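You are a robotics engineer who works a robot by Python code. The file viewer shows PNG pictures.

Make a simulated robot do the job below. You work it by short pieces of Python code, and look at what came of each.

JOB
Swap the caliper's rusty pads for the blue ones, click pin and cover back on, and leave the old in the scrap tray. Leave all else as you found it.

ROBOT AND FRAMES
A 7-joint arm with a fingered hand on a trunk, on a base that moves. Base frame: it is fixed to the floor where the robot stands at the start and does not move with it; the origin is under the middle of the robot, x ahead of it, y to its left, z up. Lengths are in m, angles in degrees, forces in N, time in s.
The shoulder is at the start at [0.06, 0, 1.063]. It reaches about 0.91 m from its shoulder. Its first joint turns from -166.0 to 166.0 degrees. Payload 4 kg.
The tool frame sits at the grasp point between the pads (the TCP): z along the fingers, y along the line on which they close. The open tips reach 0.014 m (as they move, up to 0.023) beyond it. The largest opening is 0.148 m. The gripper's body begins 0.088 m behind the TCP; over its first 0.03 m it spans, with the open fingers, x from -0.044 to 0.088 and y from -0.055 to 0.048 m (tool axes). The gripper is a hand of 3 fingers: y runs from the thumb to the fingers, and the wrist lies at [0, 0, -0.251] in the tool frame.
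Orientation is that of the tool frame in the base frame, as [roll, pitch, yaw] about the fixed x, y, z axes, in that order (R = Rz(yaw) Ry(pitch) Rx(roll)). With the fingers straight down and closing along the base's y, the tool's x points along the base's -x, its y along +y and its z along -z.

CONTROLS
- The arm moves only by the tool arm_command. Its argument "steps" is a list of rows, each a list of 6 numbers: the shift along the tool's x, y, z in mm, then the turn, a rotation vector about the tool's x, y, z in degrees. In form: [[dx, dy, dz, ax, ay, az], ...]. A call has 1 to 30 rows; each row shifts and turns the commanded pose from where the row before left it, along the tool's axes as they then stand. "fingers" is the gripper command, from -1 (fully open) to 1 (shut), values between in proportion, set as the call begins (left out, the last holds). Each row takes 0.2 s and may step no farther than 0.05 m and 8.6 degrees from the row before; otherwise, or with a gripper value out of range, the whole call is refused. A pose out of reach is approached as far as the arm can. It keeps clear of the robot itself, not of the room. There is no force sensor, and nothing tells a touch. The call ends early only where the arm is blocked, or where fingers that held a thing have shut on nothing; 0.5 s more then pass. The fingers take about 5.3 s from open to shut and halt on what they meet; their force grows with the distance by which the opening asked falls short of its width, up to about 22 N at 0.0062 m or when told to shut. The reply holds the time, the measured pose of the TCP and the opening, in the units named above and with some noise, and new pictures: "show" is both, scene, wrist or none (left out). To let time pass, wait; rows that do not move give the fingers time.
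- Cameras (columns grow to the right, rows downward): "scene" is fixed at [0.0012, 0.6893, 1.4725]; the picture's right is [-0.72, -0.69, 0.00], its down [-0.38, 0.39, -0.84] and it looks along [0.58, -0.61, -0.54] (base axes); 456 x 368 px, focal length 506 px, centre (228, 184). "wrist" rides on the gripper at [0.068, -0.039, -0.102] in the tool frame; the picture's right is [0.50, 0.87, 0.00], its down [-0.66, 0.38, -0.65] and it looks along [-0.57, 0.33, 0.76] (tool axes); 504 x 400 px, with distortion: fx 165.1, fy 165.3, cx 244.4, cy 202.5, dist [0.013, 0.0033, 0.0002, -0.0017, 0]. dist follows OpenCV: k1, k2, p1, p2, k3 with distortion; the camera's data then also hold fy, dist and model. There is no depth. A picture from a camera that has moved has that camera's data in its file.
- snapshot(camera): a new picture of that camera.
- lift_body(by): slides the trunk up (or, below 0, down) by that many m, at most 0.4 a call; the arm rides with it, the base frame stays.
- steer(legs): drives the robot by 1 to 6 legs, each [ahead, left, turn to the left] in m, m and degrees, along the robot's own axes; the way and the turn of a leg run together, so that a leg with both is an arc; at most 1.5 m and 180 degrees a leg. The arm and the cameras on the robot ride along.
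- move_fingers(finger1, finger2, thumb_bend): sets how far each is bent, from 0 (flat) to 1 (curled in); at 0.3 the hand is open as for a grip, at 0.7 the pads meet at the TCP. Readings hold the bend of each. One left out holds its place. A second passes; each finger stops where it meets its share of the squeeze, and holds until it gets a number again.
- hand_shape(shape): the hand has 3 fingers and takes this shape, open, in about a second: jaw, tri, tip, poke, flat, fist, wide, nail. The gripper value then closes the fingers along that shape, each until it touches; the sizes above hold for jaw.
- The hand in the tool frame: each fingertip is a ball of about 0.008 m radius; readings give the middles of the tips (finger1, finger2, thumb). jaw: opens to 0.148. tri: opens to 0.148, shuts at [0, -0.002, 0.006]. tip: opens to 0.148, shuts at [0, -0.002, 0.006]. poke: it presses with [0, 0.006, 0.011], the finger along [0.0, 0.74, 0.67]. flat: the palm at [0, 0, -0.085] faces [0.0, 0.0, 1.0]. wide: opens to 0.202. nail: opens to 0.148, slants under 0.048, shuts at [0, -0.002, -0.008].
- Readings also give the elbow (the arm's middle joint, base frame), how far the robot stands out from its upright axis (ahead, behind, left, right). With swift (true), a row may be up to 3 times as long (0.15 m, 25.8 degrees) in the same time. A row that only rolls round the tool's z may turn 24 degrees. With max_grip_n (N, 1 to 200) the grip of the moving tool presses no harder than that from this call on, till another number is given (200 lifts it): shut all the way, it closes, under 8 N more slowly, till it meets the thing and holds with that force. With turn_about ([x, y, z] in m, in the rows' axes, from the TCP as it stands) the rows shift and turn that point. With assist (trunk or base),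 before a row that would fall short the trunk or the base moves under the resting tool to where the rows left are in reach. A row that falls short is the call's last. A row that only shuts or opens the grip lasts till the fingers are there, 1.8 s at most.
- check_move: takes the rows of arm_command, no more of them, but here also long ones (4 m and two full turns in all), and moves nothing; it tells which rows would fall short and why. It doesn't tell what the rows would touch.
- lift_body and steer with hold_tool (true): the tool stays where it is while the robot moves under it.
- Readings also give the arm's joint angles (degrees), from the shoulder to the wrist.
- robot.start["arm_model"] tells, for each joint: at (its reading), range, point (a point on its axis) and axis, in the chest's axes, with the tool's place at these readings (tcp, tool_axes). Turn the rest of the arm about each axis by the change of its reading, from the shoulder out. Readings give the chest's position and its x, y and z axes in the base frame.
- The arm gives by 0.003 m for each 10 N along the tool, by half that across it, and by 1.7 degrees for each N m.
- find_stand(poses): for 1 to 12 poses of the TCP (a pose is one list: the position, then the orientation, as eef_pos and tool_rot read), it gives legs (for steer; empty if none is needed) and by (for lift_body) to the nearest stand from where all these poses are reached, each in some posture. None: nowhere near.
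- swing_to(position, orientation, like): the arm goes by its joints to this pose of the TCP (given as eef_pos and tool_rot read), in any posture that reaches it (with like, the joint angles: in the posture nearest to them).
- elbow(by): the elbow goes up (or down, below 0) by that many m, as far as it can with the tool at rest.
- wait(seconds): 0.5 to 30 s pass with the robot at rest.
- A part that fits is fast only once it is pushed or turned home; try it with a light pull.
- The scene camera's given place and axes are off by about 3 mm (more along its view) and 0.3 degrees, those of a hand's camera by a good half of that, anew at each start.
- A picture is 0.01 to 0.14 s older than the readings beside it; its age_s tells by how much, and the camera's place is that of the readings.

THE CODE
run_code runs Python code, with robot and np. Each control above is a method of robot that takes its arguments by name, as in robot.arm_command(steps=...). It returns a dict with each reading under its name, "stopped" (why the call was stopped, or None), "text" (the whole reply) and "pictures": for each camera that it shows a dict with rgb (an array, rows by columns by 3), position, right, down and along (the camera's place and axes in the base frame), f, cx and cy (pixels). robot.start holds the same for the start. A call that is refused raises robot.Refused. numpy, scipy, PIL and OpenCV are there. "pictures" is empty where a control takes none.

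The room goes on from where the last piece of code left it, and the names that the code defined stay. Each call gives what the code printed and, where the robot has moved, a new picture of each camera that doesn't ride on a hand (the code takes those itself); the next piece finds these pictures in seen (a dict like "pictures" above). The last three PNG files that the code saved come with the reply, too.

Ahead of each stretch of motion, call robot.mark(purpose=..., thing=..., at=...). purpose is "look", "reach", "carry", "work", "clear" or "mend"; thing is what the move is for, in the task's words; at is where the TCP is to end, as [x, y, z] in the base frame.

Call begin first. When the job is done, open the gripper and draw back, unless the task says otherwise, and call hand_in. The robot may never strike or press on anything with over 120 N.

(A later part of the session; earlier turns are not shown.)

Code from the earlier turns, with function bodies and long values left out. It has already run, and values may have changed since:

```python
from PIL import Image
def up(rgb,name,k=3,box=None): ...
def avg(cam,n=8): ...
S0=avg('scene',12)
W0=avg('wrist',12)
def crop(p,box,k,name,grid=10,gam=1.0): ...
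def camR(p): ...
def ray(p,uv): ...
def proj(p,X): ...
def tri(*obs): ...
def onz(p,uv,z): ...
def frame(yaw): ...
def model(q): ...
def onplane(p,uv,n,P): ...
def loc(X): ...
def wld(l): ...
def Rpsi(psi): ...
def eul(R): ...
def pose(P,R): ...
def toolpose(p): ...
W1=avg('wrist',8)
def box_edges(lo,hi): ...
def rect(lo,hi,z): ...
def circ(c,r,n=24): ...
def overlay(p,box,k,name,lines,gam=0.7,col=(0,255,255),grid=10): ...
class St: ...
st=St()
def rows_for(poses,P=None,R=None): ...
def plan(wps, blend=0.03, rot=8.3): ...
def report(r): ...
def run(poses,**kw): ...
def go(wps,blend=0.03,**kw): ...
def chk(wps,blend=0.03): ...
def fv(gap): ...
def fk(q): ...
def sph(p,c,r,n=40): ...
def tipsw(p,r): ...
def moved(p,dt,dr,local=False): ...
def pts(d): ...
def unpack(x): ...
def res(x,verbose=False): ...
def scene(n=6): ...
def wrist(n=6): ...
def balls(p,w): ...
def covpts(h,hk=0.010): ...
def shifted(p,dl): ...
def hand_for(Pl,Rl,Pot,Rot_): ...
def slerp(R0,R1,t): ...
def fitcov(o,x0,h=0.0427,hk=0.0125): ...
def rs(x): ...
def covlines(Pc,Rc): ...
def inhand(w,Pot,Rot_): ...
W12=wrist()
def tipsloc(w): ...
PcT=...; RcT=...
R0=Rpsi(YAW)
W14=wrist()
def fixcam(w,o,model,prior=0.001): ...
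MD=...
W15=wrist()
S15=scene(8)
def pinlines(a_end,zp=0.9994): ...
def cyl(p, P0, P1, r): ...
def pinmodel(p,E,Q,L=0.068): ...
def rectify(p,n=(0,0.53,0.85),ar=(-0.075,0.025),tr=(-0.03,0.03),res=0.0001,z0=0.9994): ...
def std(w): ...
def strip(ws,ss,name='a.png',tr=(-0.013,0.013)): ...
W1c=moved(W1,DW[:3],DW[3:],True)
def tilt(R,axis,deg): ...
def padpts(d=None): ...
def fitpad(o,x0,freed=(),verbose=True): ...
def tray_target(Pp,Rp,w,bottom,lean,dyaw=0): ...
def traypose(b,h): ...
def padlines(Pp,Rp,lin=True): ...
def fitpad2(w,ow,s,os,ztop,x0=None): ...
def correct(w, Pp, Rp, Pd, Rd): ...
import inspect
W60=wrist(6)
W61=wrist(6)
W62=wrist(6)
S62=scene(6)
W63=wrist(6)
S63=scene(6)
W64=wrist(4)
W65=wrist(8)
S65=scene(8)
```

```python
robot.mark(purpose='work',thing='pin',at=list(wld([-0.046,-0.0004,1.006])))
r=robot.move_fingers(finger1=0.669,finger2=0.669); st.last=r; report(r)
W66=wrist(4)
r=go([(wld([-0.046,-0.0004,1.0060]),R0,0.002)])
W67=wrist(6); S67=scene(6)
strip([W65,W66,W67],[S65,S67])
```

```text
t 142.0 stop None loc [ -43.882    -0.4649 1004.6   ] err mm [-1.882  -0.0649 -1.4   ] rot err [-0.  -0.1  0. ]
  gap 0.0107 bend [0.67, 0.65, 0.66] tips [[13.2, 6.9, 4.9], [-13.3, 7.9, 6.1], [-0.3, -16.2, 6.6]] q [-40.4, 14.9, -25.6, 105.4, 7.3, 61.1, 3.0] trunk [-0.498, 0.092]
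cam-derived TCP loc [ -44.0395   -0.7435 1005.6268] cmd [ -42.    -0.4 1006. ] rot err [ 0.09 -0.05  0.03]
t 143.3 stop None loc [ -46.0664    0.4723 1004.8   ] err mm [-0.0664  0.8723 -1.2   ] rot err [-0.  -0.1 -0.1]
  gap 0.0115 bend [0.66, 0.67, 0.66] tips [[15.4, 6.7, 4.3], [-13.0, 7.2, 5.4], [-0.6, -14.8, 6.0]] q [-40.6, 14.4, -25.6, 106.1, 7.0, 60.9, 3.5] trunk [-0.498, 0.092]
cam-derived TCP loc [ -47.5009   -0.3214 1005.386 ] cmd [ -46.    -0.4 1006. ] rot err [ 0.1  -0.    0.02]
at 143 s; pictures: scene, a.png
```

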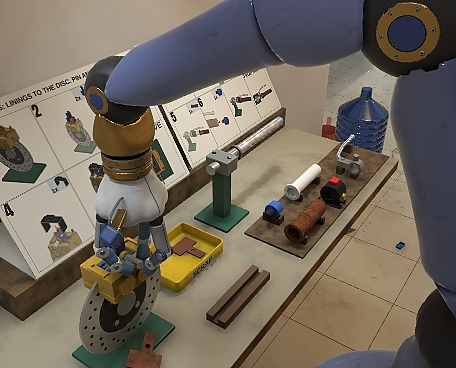

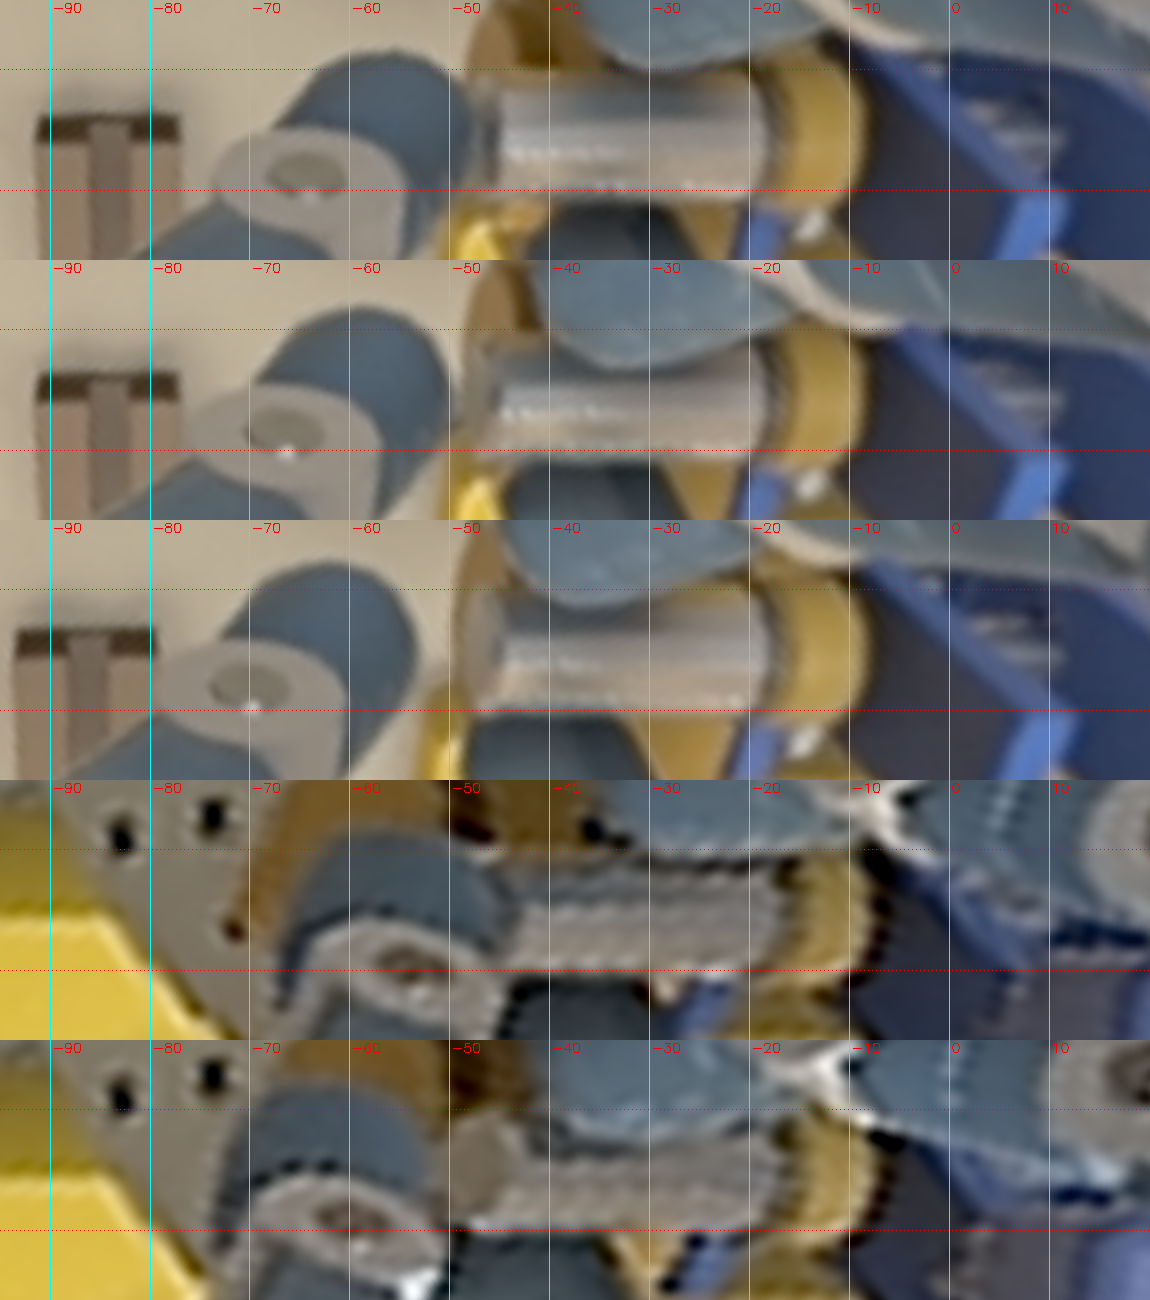

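```python
for P,R,r in st.log[:16]:
    print(r['t'],(loc(P)*1000).round(1),(loc(r['eef_pos'])*1000).round(1),r['tool_rot'],r['shape'],r['finger_gap'],r['bend'],(np.array(r['fingertips'])*1000).round(0).tolist(),r['stopped'])
print(PcT,RcT)
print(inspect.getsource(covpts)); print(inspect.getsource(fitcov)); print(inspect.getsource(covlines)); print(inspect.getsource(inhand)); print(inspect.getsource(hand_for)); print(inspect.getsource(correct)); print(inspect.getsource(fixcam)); print(MD)
overlay(W67,(190,0,290,160),6,'a.png',covlines(PcT,RcT))
crop(W67,(190,0,290,160),6,'b.png',gam=0.6)
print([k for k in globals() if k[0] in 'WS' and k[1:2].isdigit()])
```

```text
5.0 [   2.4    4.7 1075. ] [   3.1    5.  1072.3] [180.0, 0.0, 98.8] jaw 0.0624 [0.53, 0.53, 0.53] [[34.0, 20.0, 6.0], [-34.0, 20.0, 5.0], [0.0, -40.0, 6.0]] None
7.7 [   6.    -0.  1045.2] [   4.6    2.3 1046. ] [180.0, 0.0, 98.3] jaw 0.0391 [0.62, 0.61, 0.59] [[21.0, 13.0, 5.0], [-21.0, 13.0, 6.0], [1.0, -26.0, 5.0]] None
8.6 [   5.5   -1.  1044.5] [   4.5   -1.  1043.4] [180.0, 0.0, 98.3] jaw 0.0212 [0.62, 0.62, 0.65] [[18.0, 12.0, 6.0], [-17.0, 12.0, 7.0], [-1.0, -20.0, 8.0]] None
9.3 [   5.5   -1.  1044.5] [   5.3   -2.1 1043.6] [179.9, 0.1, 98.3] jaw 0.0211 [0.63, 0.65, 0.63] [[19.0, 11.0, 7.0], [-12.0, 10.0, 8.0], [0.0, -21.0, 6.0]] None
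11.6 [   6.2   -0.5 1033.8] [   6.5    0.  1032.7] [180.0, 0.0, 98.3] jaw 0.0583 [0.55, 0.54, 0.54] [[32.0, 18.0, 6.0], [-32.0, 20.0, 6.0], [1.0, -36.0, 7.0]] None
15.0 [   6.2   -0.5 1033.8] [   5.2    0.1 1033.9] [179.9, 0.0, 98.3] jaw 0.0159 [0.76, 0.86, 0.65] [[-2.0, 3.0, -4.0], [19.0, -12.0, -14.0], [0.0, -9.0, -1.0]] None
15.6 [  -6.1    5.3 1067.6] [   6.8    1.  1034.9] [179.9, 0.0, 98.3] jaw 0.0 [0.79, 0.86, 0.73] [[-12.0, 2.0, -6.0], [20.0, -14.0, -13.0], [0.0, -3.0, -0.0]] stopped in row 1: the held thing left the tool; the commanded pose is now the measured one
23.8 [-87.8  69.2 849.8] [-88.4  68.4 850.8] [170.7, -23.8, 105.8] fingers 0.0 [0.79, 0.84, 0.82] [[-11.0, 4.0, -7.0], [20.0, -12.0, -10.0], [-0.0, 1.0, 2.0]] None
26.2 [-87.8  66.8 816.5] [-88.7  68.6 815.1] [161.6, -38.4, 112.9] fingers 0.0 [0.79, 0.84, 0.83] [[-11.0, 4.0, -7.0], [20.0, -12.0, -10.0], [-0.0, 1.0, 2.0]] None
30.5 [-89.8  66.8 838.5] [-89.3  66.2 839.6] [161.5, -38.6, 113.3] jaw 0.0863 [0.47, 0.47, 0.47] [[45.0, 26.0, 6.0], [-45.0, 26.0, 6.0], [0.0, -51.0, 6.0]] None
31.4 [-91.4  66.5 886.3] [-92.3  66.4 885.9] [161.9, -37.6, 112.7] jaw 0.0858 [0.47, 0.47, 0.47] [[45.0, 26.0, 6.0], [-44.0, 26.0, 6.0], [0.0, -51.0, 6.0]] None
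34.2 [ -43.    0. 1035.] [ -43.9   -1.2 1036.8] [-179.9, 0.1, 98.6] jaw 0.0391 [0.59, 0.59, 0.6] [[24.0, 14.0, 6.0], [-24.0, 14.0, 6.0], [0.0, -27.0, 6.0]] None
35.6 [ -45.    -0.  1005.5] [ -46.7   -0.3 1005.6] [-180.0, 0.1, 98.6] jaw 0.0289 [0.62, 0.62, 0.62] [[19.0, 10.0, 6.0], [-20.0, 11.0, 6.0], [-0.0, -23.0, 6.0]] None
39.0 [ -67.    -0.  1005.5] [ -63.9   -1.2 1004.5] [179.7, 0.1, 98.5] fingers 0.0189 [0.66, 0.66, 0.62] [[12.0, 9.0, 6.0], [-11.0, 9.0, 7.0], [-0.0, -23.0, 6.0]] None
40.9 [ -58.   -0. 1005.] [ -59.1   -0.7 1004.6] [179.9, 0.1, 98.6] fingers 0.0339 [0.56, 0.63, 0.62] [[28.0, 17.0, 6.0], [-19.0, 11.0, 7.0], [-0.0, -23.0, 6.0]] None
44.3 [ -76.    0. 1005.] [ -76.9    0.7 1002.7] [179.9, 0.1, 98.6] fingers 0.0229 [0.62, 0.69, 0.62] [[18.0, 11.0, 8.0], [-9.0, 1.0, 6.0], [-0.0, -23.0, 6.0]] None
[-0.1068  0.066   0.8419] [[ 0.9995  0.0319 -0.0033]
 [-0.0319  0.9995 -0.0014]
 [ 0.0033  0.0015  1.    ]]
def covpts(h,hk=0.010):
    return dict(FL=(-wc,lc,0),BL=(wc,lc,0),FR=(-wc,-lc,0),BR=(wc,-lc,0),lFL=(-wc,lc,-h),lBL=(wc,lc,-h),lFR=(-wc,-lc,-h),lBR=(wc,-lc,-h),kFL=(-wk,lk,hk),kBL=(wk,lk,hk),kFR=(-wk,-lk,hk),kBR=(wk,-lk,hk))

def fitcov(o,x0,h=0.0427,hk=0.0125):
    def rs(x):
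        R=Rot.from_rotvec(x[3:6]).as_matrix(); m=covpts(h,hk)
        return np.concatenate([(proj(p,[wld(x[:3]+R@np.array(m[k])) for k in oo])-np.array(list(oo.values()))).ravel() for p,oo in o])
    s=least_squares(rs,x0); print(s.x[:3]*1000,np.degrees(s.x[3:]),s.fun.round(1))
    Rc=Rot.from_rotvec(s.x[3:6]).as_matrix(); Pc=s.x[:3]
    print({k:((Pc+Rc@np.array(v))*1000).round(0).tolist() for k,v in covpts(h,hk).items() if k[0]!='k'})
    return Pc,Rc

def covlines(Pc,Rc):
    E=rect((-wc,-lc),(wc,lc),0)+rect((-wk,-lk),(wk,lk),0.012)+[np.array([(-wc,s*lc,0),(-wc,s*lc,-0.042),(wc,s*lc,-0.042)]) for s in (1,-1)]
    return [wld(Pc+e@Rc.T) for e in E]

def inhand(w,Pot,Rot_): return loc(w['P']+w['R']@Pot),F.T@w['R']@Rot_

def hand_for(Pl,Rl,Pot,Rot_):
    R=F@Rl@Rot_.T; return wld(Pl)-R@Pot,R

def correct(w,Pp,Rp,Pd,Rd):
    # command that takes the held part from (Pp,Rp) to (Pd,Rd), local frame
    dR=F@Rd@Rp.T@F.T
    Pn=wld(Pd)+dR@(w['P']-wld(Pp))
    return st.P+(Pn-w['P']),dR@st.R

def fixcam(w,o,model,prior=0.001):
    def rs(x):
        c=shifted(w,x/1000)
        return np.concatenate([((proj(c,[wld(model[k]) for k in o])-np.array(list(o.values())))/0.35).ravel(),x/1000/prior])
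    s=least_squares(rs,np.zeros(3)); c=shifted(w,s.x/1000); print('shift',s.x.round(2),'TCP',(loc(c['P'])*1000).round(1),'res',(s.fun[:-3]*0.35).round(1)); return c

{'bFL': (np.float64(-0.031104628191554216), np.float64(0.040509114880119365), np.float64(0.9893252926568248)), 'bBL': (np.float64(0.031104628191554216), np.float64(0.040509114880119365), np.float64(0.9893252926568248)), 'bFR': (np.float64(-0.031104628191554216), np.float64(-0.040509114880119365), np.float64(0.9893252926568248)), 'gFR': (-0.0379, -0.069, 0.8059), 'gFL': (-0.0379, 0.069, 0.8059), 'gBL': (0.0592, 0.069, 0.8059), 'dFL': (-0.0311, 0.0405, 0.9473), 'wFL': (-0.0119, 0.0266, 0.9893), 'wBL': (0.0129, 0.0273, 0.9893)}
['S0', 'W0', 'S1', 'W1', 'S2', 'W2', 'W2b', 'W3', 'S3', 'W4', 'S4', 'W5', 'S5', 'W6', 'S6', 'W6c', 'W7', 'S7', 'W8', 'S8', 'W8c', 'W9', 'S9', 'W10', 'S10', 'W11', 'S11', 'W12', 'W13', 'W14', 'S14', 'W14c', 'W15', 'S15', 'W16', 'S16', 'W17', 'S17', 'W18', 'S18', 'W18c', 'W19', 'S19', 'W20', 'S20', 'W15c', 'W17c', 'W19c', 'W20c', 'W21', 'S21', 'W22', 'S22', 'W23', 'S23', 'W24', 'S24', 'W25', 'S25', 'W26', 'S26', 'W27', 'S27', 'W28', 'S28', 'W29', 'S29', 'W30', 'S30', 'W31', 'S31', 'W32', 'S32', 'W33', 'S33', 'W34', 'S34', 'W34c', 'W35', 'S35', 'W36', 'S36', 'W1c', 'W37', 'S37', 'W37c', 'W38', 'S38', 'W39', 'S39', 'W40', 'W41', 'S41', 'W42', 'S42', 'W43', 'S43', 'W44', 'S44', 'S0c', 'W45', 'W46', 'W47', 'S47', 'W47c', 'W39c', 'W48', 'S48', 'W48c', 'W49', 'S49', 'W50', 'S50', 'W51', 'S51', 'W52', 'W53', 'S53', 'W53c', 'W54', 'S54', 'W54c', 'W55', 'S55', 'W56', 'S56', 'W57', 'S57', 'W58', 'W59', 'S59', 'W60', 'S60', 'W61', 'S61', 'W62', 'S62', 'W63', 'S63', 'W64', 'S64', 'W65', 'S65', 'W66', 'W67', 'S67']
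at 143 s; pictures: a.png, b.png
```

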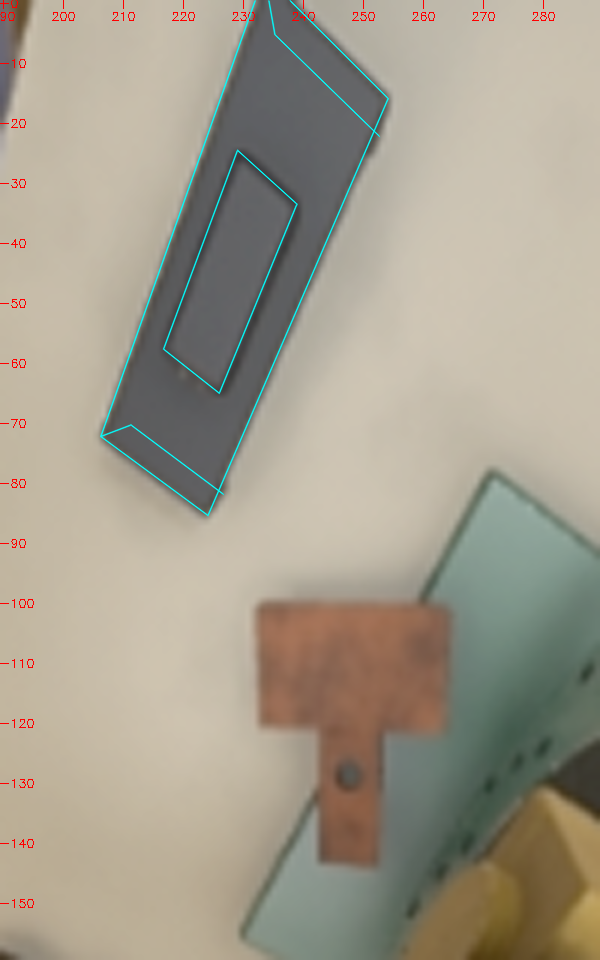

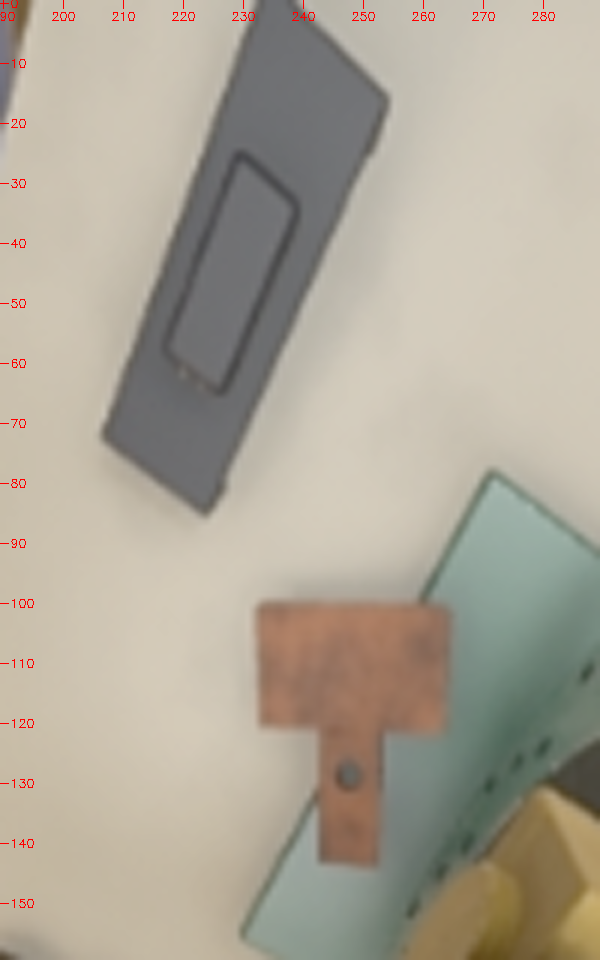

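```python
crop(W0,(0,0,504,400),2,'a.png',grid=50,gam=0.7)
crop(W14,(0,0,504,400),2,'b.png',grid=50,gam=0.7)
crop(S0,(60,190,200,330),7,'c.png',grid=10,gam=0.6)
print(loc(W0['position']) , loc(W14['position']))
```

```text
[-0.2911 -0.4639  1.2899] [-0.0832  0.0668  1.1396]
at 143 s; pictures: a.png, b.png, c.png
```

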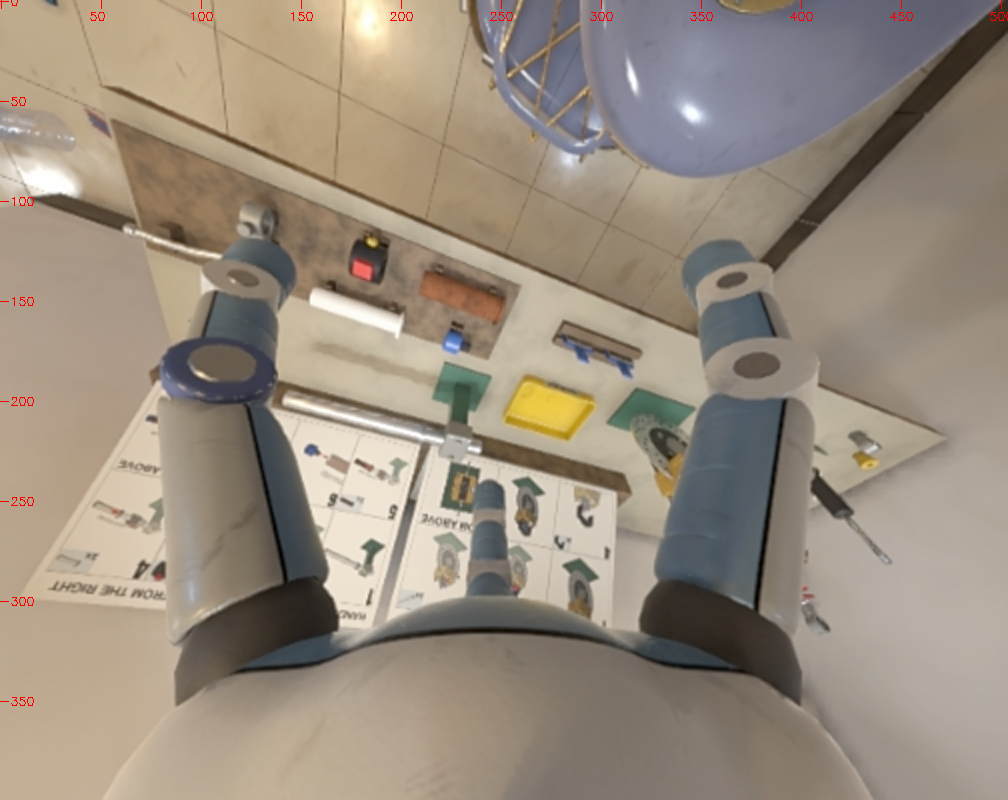

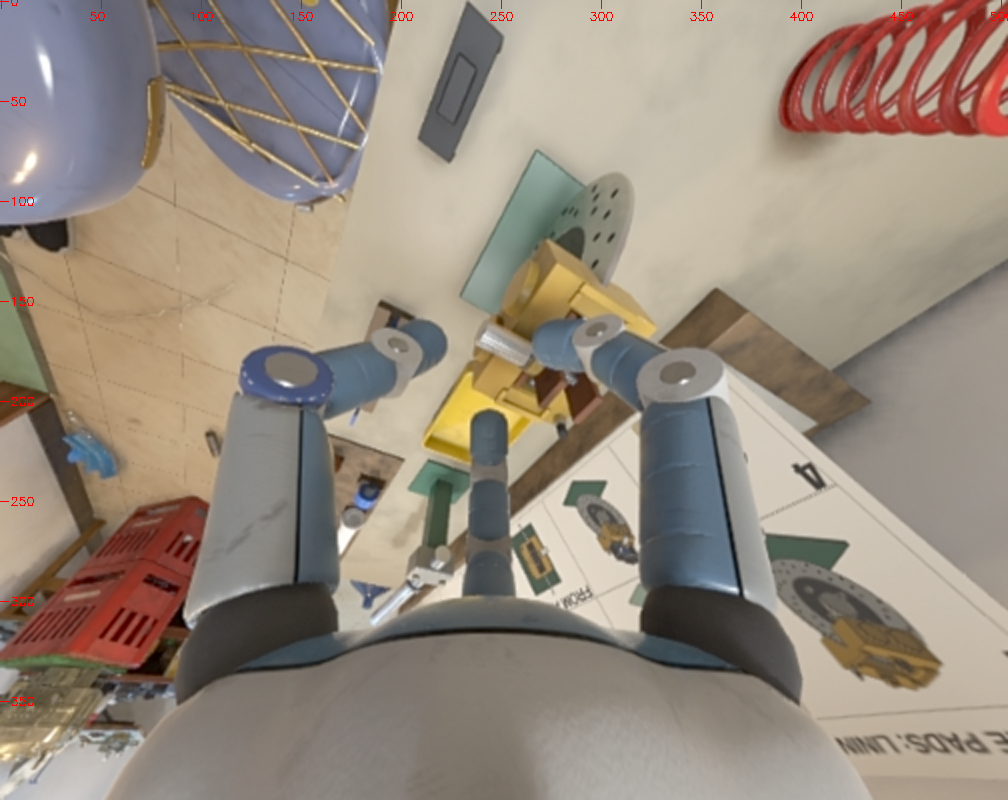

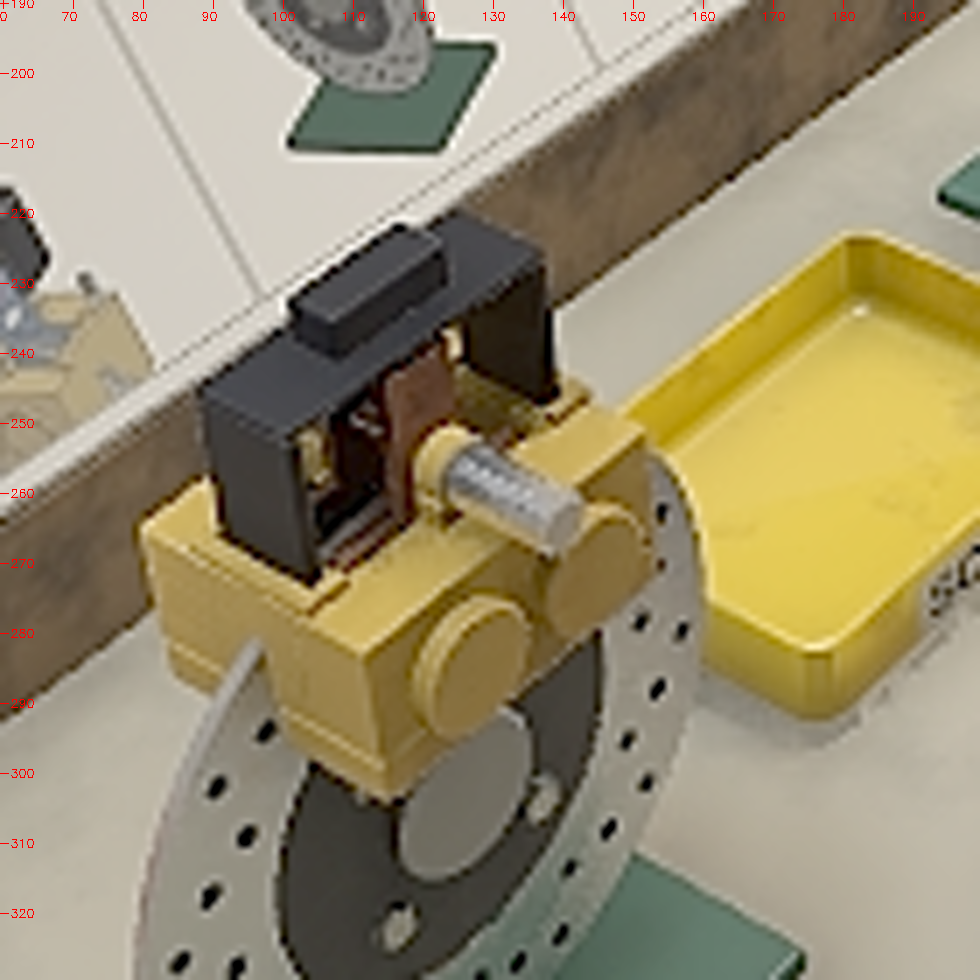

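```python
def toolpt(w,px,n,d):
    P,R=(w['P'],w['R']) if 'P' in w else toolpose(w)
    X=onplane(w,px,P+R@(np.array(n)*d),R@np.array(n))
    return R.T@(X-P)
try:
  for w,pts in ((W0,[(120,139),(111,181)]),(W14,[(198.5,172),(146,185)]),(W60,[(213.5,178),(166,189)])):
    print([ (toolpt(w,p,(1,0,0),0.009)*1000).round(1) for p in pts])
except Exception as e: print(e)
crop(W0,(70,100,180,230),7,'a.png',grid=10,gam=0.7)
crop(W1,(0,0,504,400),2,'b.png',grid=50,gam=0.7)
crop(W12,(0,0,504,400),2,'c.png',grid=50,gam=0.7)
```

```text
[array([-1406.3, -1011.5,  2039. ]), array([-2538.2, -1243.8,  2376.2])]
[array([-594.9,  -15.4,  883.2]), array([-730.7, -260.8,  721.3])]
[array([-593.2,   92.8,  890.9]), array([-709.7, -151.8,  730.6])]
at 143 s; pictures: a.png, b.png, c.png
```

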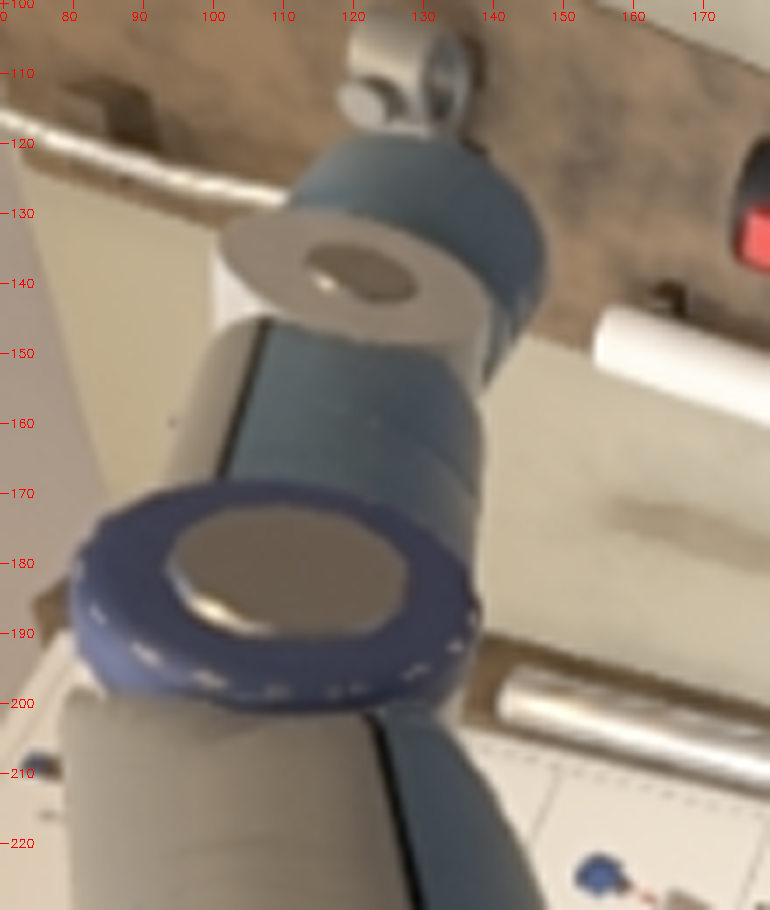

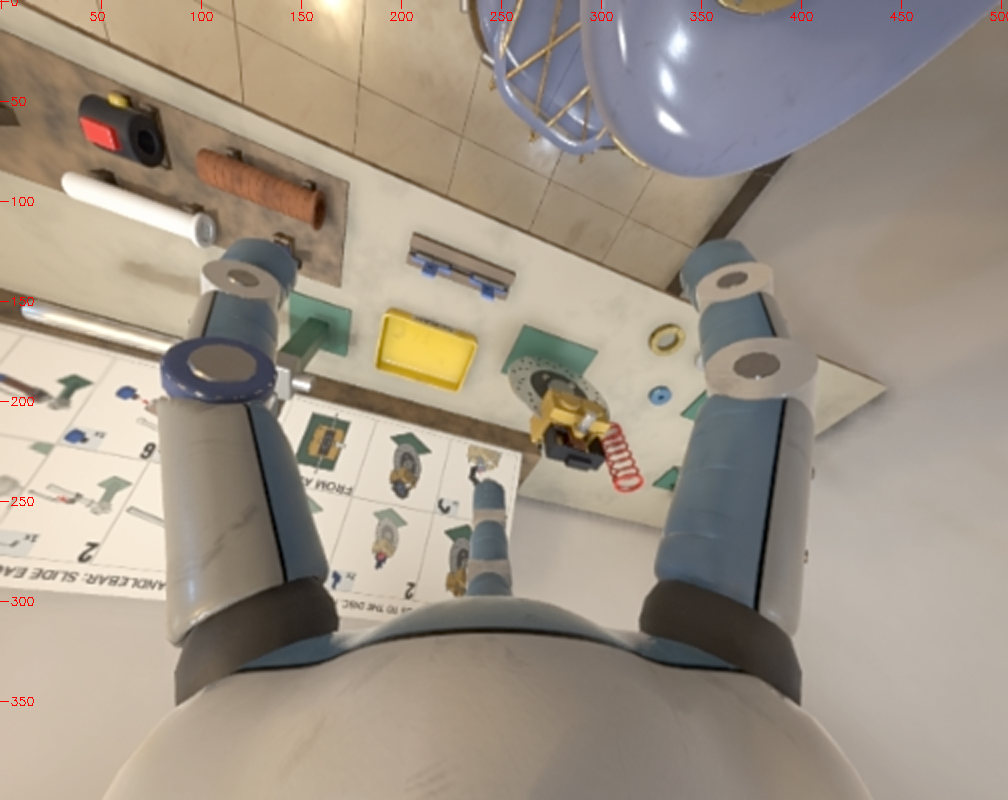

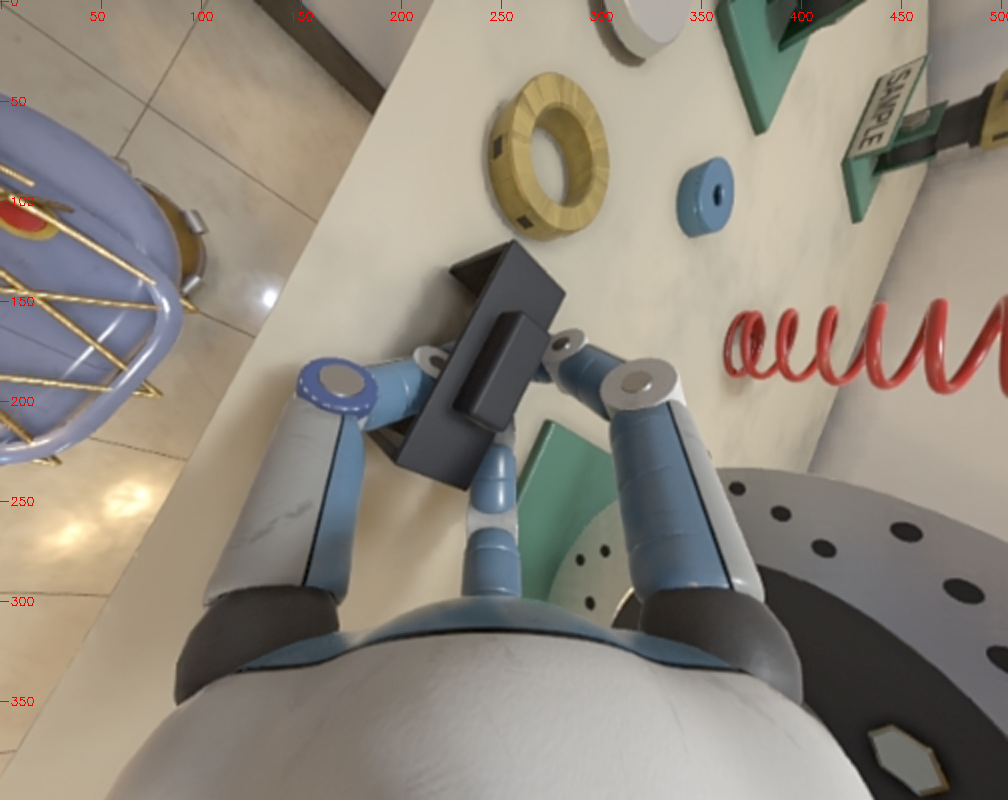

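```python
def toolpt(w,px,n,d):
    P,R=(w['P'],w['R']) if 'P' in w else toolpose(w)
    X=onplane(w,px,R@np.array(n,float),P+R@(np.array(n)*d))
    return R.T@(X-P)
for w,pts in ((W60,[(120.5,138.5),(110.5,181)]),(W60,[(198.5,172),(146,185)]),(W60,[(213.5,178),(166,189)])):
    print([ (toolpt(w,p,(1,0,0),0.009)*1000).round(1) for p in pts])
# inner silhouette of open thumb
for p in [(130,119),(140,123),(145,129),(147.5,136),(145,146),(139,156),(138.5,165),(137.5,178)]:
    print(p,(toolpt(W60,p,(1,0,0),0.0)*1000).round(1))
print(proj(W60,[W60['P']+W60['R']@np.array([0,-0.082,0.006])]))
for p in [(323,170),(342,168),(333,161),(332,178)]: print(loc(onz(W1c,p,0.806))*1000)
```

```text
[array([  9. , -77.7, -17. ]), array([  9. , -66.2, -46.9])]
[array([  9. , -36.9, -15.1]), array([  9. , -55.3, -41.8])]
[array([  9. , -27.3, -14.2]), array([  9. , -47.5, -39.5])]
(130, 119) [  0.  -91.   22.5]
(140, 123) [ -0.  -85.3  23.8]
(145, 129) [ -0.  -80.1  19.3]
(147.5, 136) [  0.  -75.5  12.1]
(145, 146) [  0.  -71.9  -0.3]
(139, 156) [  0.  -70.  -12.4]
(138.5, 165) [  0.  -66.8 -20.1]
(137.5, 178) [ -0.  -62.9 -30. ]
[[132.257  134.1168]]
[-84.9308 133.995  806.    ]
[-113.3451  187.2032  806.    ]
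[-122.9811  142.4075  806.    ]
[-70.4315 183.2139 806.    ]
at 143 s; pictures: none, as the robot has not moved
```

```python
def rb(b): return 0.082-0.185*(b-0.3)
def handpts(bends):
    out=[]
    for b,u in zip(bends,((0.866,0.5),(-0.866,0.5),(0,-1))):
        r=rb(b)*1000; rr=[8,16,27,55,82]
        J=[(36,-95),(np.interp(r,rr,[42,47.5,55.3,68,66.2]),np.interp(r,rr,[-39,-39.5,-41.8,-47,-46.9])),(np.interp(r,rr,[20,27.3,36.9,60,77.7]),np.interp(r,rr,[-13.7,-14.2,-15.1,-17,-17])),(r,6)]
        for (p,q,ra) in zip(J[:-1],J[1:],(11,9.5,8)):
            for t in np.linspace(0,1,9):
                x=np.array(p)*(1-t)+np.array(q)*t
                out.append((u[0]*x[0],u[1]*x[0],x[1],ra))
    for ang in np.arange(0,360,20):
        for z in (-105,-120,-135): out.append((36*np.cos(np.radians(ang)),36*np.sin(np.radians(ang)),z,20))
    for z in (-160,-180,-200,-220,-251): out.append((0,0,z,45))
    out.append((68,-39,-108,22)); out.append((55,-32,-125,15))
    return np.array(out)/1000
def dbox(X,lo,hi):
    lo=np.array(lo);hi=np.array(hi); q=np.maximum(lo-X,X-hi)
    return np.linalg.norm(np.maximum(q,0),axis=1)+np.minimum(q.max(1),0)
OBS=dict(body=((-0.036,-0.0405,0.947),(0.036,0.0405,0.9915)),pin=((-0.0472,-0.008,0.99),(0.025,0.008,1.0075)),tabs=((-0.012,-0.009,0.99),(0.012,0.009,1.0255)),nip=((0.020,-0.035,0.99),(0.028,-0.027,1.007)),
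 green=((-0.038,-0.069,0.8),(0.059,0.069,0.806)),table=((-0.16,-1,0.7),(0.3,0.6,0.8)),ring=((-0.128,0.131,0.8),(-0.068,0.191,0.815)),spring=((0.10,0.18,0.8),(0.16,0.24,0.96)),rack=((-0.107,-0.27,0.8),(-0.07,-0.115,0.82)),
 t1=((0.004,-0.282,0.8),(0.008,-0.126,0.828)),t2=((0.114,-0.282,0.8),(0.118,-0.126,0.828)),t3=((0.004,-0.130,0.8),(0.118,-0.126,0.828)),t4=((0.004,-0.282,0.8),(0.118,-0.278,0.828)),board=((0.16,-1,0.8),(0.3,0.1,1.05)))
def clear(P,R,bends,obs=None,extra=None):
    H=handpts(bends)
    if extra is not None: H=np.vstack([H,extra])
    X=loc(P+H[:,:3]@R.T); d={}
    for k,(lo,hi) in (obs or OBS).items(): d[k]=(dbox(X,lo,hi)-H[:,3]).min()
    q=np.stack([np.abs(X[:,0])-0.002,np.hypot(X[:,1],X[:,2]-0.9)-0.086],1); d['disc']=(np.linalg.norm(np.maximum(q,0),axis=1)+np.minimum(q.max(1),0)-H[:,3]).min()
    return d
def pathclear(poses,bends,**kw):
    for P,R in poses:
        d=clear(P,R,bends,**kw); ks=sorted(d,key=d.get)[:3]
        print((loc(P)*1000).round(0),[(k,round(d[k]*1000)) for k in ks])
Rcv=Rpsi(96.8)
wps=[(wld([-0.082,0.004,1.012]),Rpsi(20),0.014,0.02),(wld([-0.104,0.097,0.975]),Rpsi(85),0.03,0.04),(wld([-0.1042,0.1005,0.870]),Rcv,0.025)]
ps=plan(wps); pathclear(ps,(0.61,0.61,0.3)); chk(wps)
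```

```text
[ -53.    0. 1007.] [('body', 2), ('pin', 4), ('tabs', 20)]
[ -66.    2. 1009.] [('pin', 3), ('body', 11), ('tabs', 28)]
[ -79.    8. 1009.] [('pin', 6), ('body', 21), ('tabs', 32)]
[ -85.   19. 1006.] [('pin', 7), ('body', 23), ('tabs', 28)]
[ -88.   30. 1002.] [('pin', 5), ('body', 22), ('tabs', 24)]
[-91.  41. 997.] [('pin', 13), ('body', 21), ('tabs', 23)]
[-94.  53. 993.] [('body', 19), ('pin', 27), ('tabs', 32)]
[-96.  64. 988.] [('body', 24), ('pin', 42), ('tabs', 47)]
[-99.  75. 982.] [('body', 35), ('pin', 59), ('disc', 61)]
[-101.   86.  972.] [('body', 48), ('disc', 66), ('pin', 69)]
[-103.   95.  954.] [('body', 62), ('pin', 64), ('disc', 68)]
[-104.   99.  930.] [('body', 49), ('pin', 57), ('disc', 63)]
[-104.   99.  906.] [('body', 38), ('pin', 52), ('disc', 58)]
[-104.  100.  882.] [('body', 35), ('pin', 52), ('ring', 55)]
[-104.  100.  870.] [('body', 35), ('ring', 44), ('pin', 53)]
every row is in reach
fingertips at the last pose, as now bent (base frame): [[0.363, 0.482, 0.865], [0.391, 0.485, 0.865], [0.381, 0.462, 0.864]]
at 143 s; pictures: scene
```

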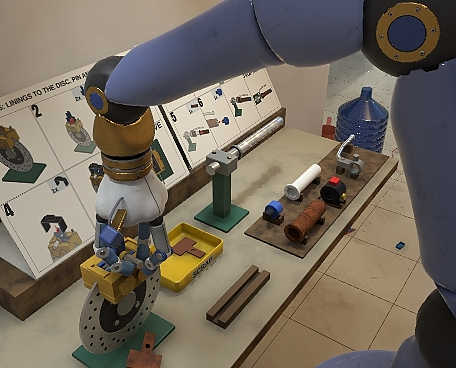

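```python
wps=[(wld([-0.088,0.003,1.022]),Rpsi(18),0.016,0.02),(wld([-0.104,0.097,0.985]),Rpsi(78),0.035,0.04),(wld([-0.1042,0.1005,0.868]),Rcv,0.03)]
ps=plan(wps); print(min(min(clear(P,R,(0.61,0.61,0.3)).values()) for P,R in ps[2:]))
robot.mark(purpose='clear',thing='pin',at=list(wps[0][0]))
r=robot.move_fingers(finger1=0.61,finger2=0.61,thumb_bend=0.3); st.last=r; report(r)
robot.mark(purpose='reach',thing='cover',at=list(wld([-0.1055,0.1005,0.839])))
r=run(ps)
W68=wrist(8); S68=scene(8)
overlay(W68,(0,0,504,400),2,'a.png',covlines(PcT,RcT),grid=50)
overlay(W68,(110,90,290,230),6,'b.png',covlines(PcT,RcT))
crop(S68,(70,215,170,315),9,'c.png',gam=0.6)
```

```text
0.013572311710110668
t 144.6 stop None loc [ -48.505    -0.2714 1004.9   ] err mm [-2.505   0.1286 -1.1   ] rot err [-0.  -0.1 -0.1]
  gap 0.0616 bend [0.61, 0.61, 0.49] tips [[21.0, 12.1, 5.4], [-21.9, 11.8, 6.6], [-0.5, -60.8, 8.6]] q [-40.6, 14.2, -25.6, 106.3, 7.0, 60.9, 3.5] trunk [-0.498, 0.092]
t 147.9 stop None loc [-107.5044   98.4612  868.5   ] err mm [-3.3044 -2.0388  0.5   ] rot err [-0.   0.   0.1]
  gap 0.0871 bend [0.61, 0.61, 0.31] tips [[21.0, 12.1, 5.4], [-21.9, 11.8, 6.6], [0.1, -88.0, 3.9]] q [-41.8, 23.3, -8.0, 120.7, 5.3, 36.5, -67.1] trunk [-0.498, 0.092]
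cam-derived TCP loc [-106.8236   98.9555  868.8845] cmd [-104.2  100.5  868. ] rot err [-0.14  0.19  0.13]
at 148 s; pictures: scene, a.png, b.png, c.png
```

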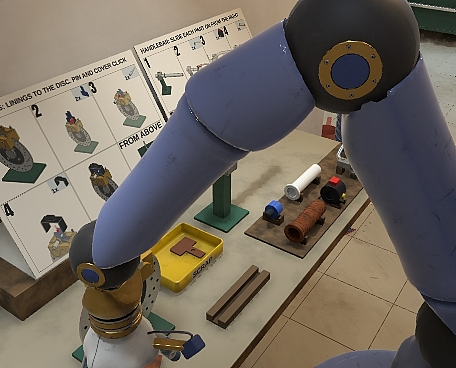

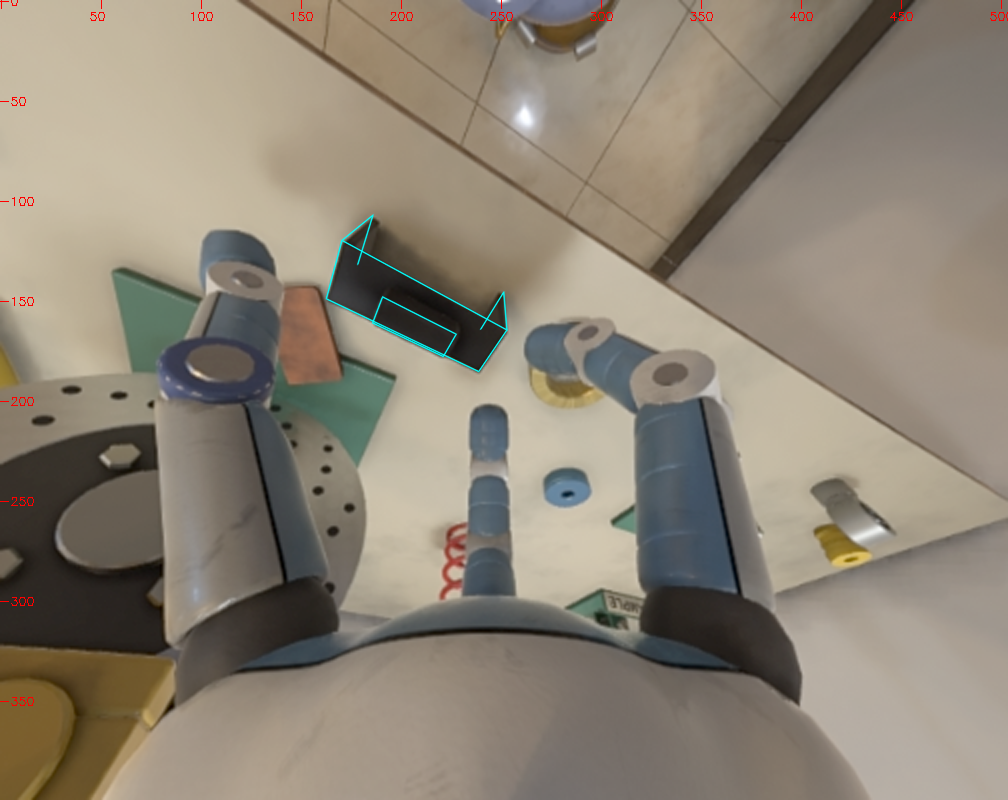

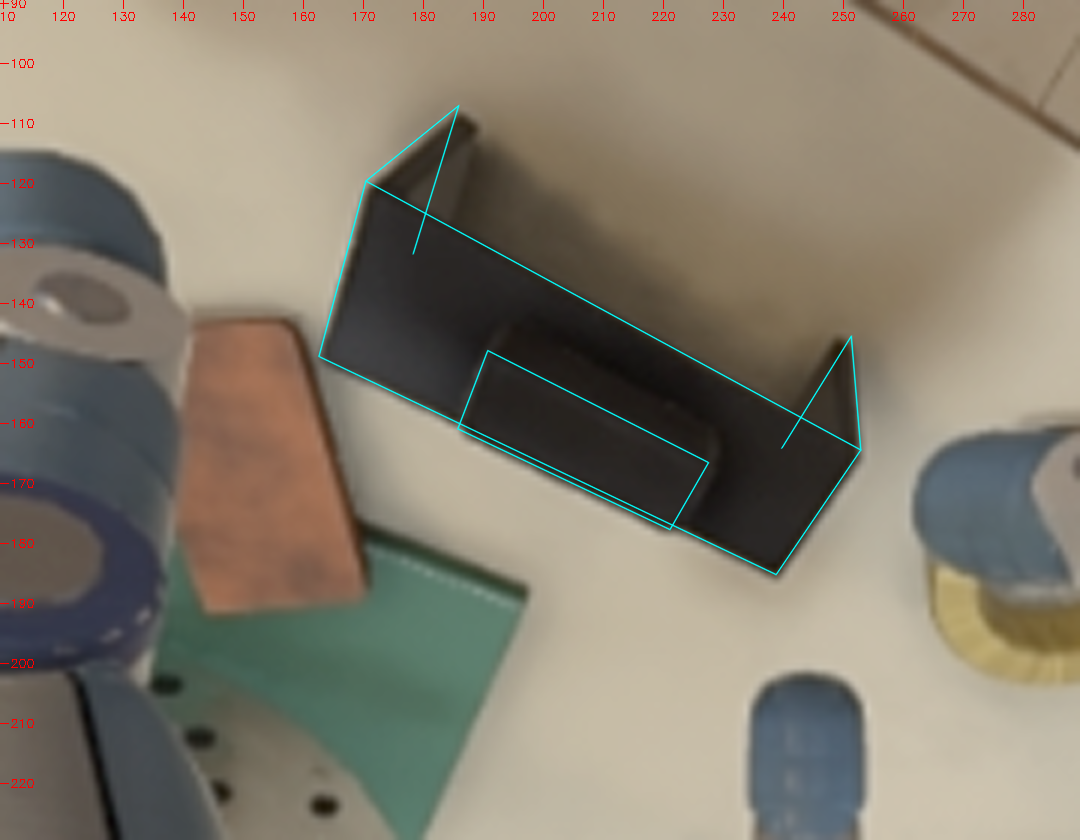

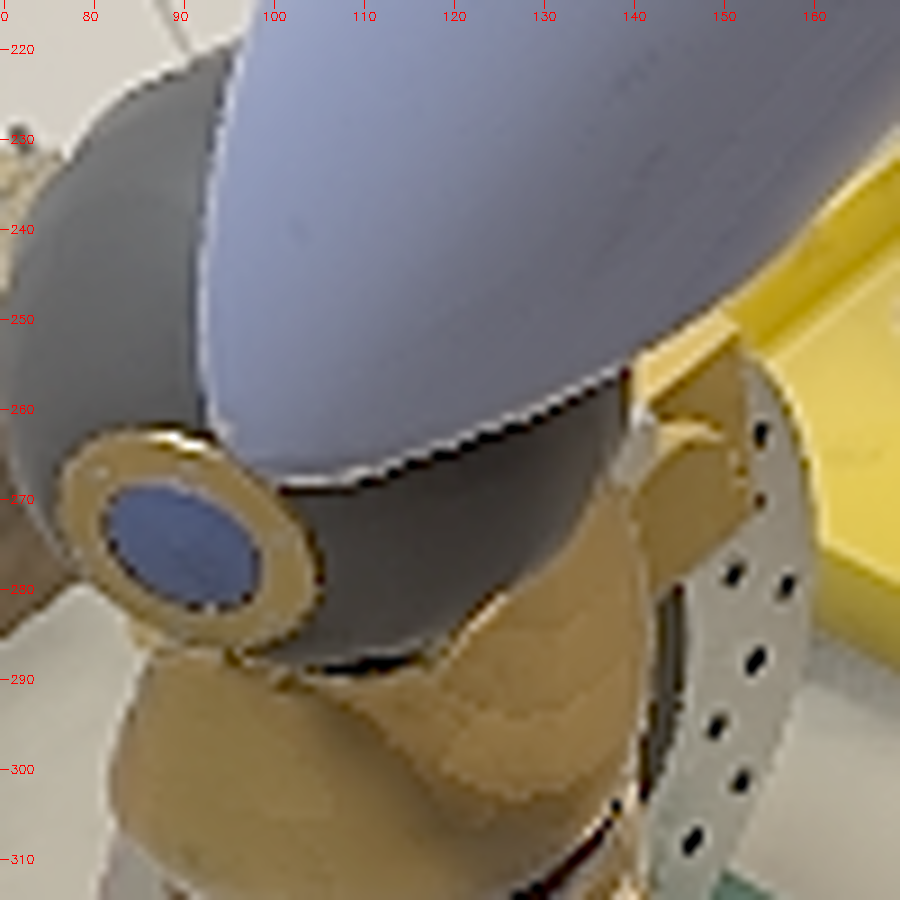

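```python
W69=wrist(8)
a=crop(W69,(70,100,180,230),5,'a.png',grid=10,gam=0.7)
b=crop(W1,(70,100,180,230),5,'a.png',grid=10,gam=0.7)
Image.fromarray(np.hstack([a,b])).save('a.png')
r=robot.snapshot('wrist'); print(r['text'])
for p in [(122,139.5),(111,182)]: print((toolpt(W69,p,(1,0,0),0.009)*1000).round(1))
for p in [(115,114.5),(127,118),(135,126),(137,133),(141,143)]:
    print(p,(toolpt(W69,p,(1,0,0),0.0)*1000).round(1))
```

```text
cam-derived TCP loc [-106.8236   98.9555  868.8845] cmd [-104.2  100.5  868. ] rot err [-0.14  0.19  0.13]
Traceback (most recent call last):
  File "code98", line 5, in <module>
    r=robot.snapshot('wrist'); print(r['text'])
TypeError: Robot.__getattr__.<locals>.call() takes 0 positional arguments but 1 was given
at 148 s; pictures: a.png
```

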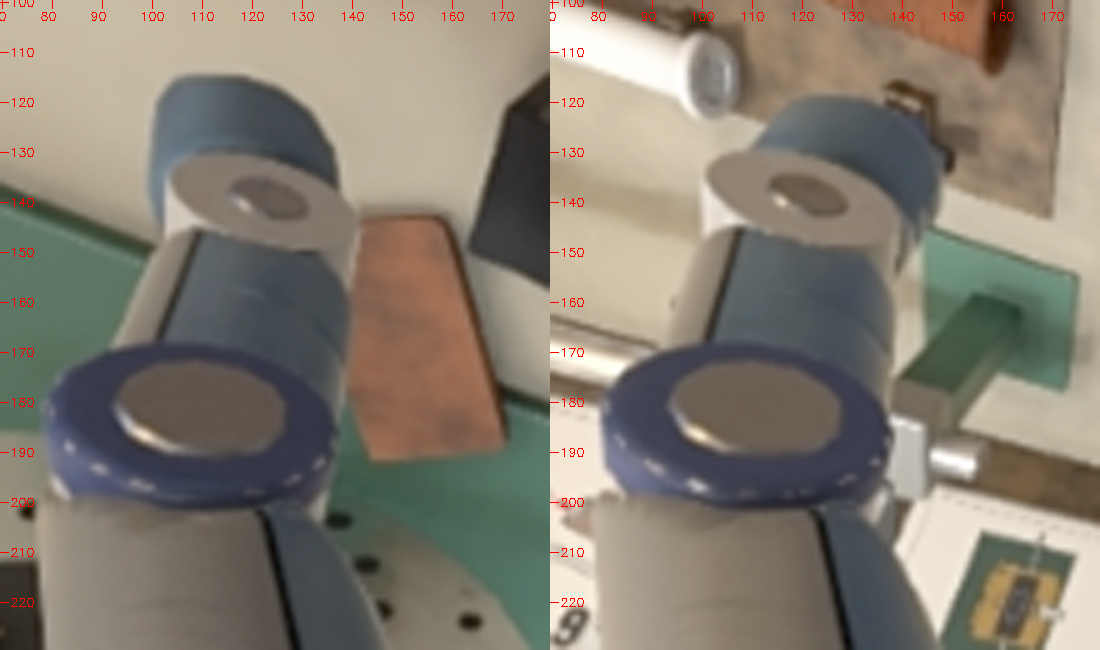

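```python
r=go([(wld([-0.1032,0.1016,0.8385]),Rcv,0.012)],max_grip_n=10)
W70=wrist(6)
r=robot.move_fingers(finger1=0.668,finger2=0.668,thumb_bend=0.315); st.last=r; report(r)
W71=wrist(6)
overlay(W70,(100,90,300,230),5,'a.png',covlines(PcT,RcT))
overlay(W71,(100,90,300,230),5,'b.png',covlines(PcT,RcT))
```

```text
t 149.0 stop None loc [-105.6657  101.9252  837.5   ] err mm [-2.4657  0.3252 -1.    ] rot err [ 0.   0.1 -0.1]
  gap 0.0871 bend [0.61, 0.61, 0.31] tips [[21.0, 12.1, 5.4], [-21.9, 11.8, 6.6], [0.1, -88.0, 3.9]] q [-41.0, 27.6, -6.9, 120.9, 6.1, 31.8, -67.5] trunk [-0.498, 0.092]
cam-derived TCP loc [-105.0035  102.1807  839.1064] cmd [-103.2  101.6  838.5] rot err [-0.03  0.06 -0.03]
t 150.1 stop None loc [-105.7496  102.039   837.6   ] err mm [-2.5496  0.439  -0.9   ] rot err [ 0.   0.1 -0.1]
  gap 0.0805 bend [0.66, 0.66, 0.31] tips [[13.9, 8.5, 6.0], [-13.8, 8.2, 6.2], [-0.2, -86.9, 4.0]] q [-41.0, 27.6, -6.9, 121.0, 6.1, 31.8, -67.5] trunk [-0.498, 0.092]
cam-derived TCP loc [-105.0796  102.2272  839.2332] cmd [-103.2  101.6  838.5] rot err [-0.03  0.04 -0.01]
at 150 s; pictures: scene, a.png, b.png
```

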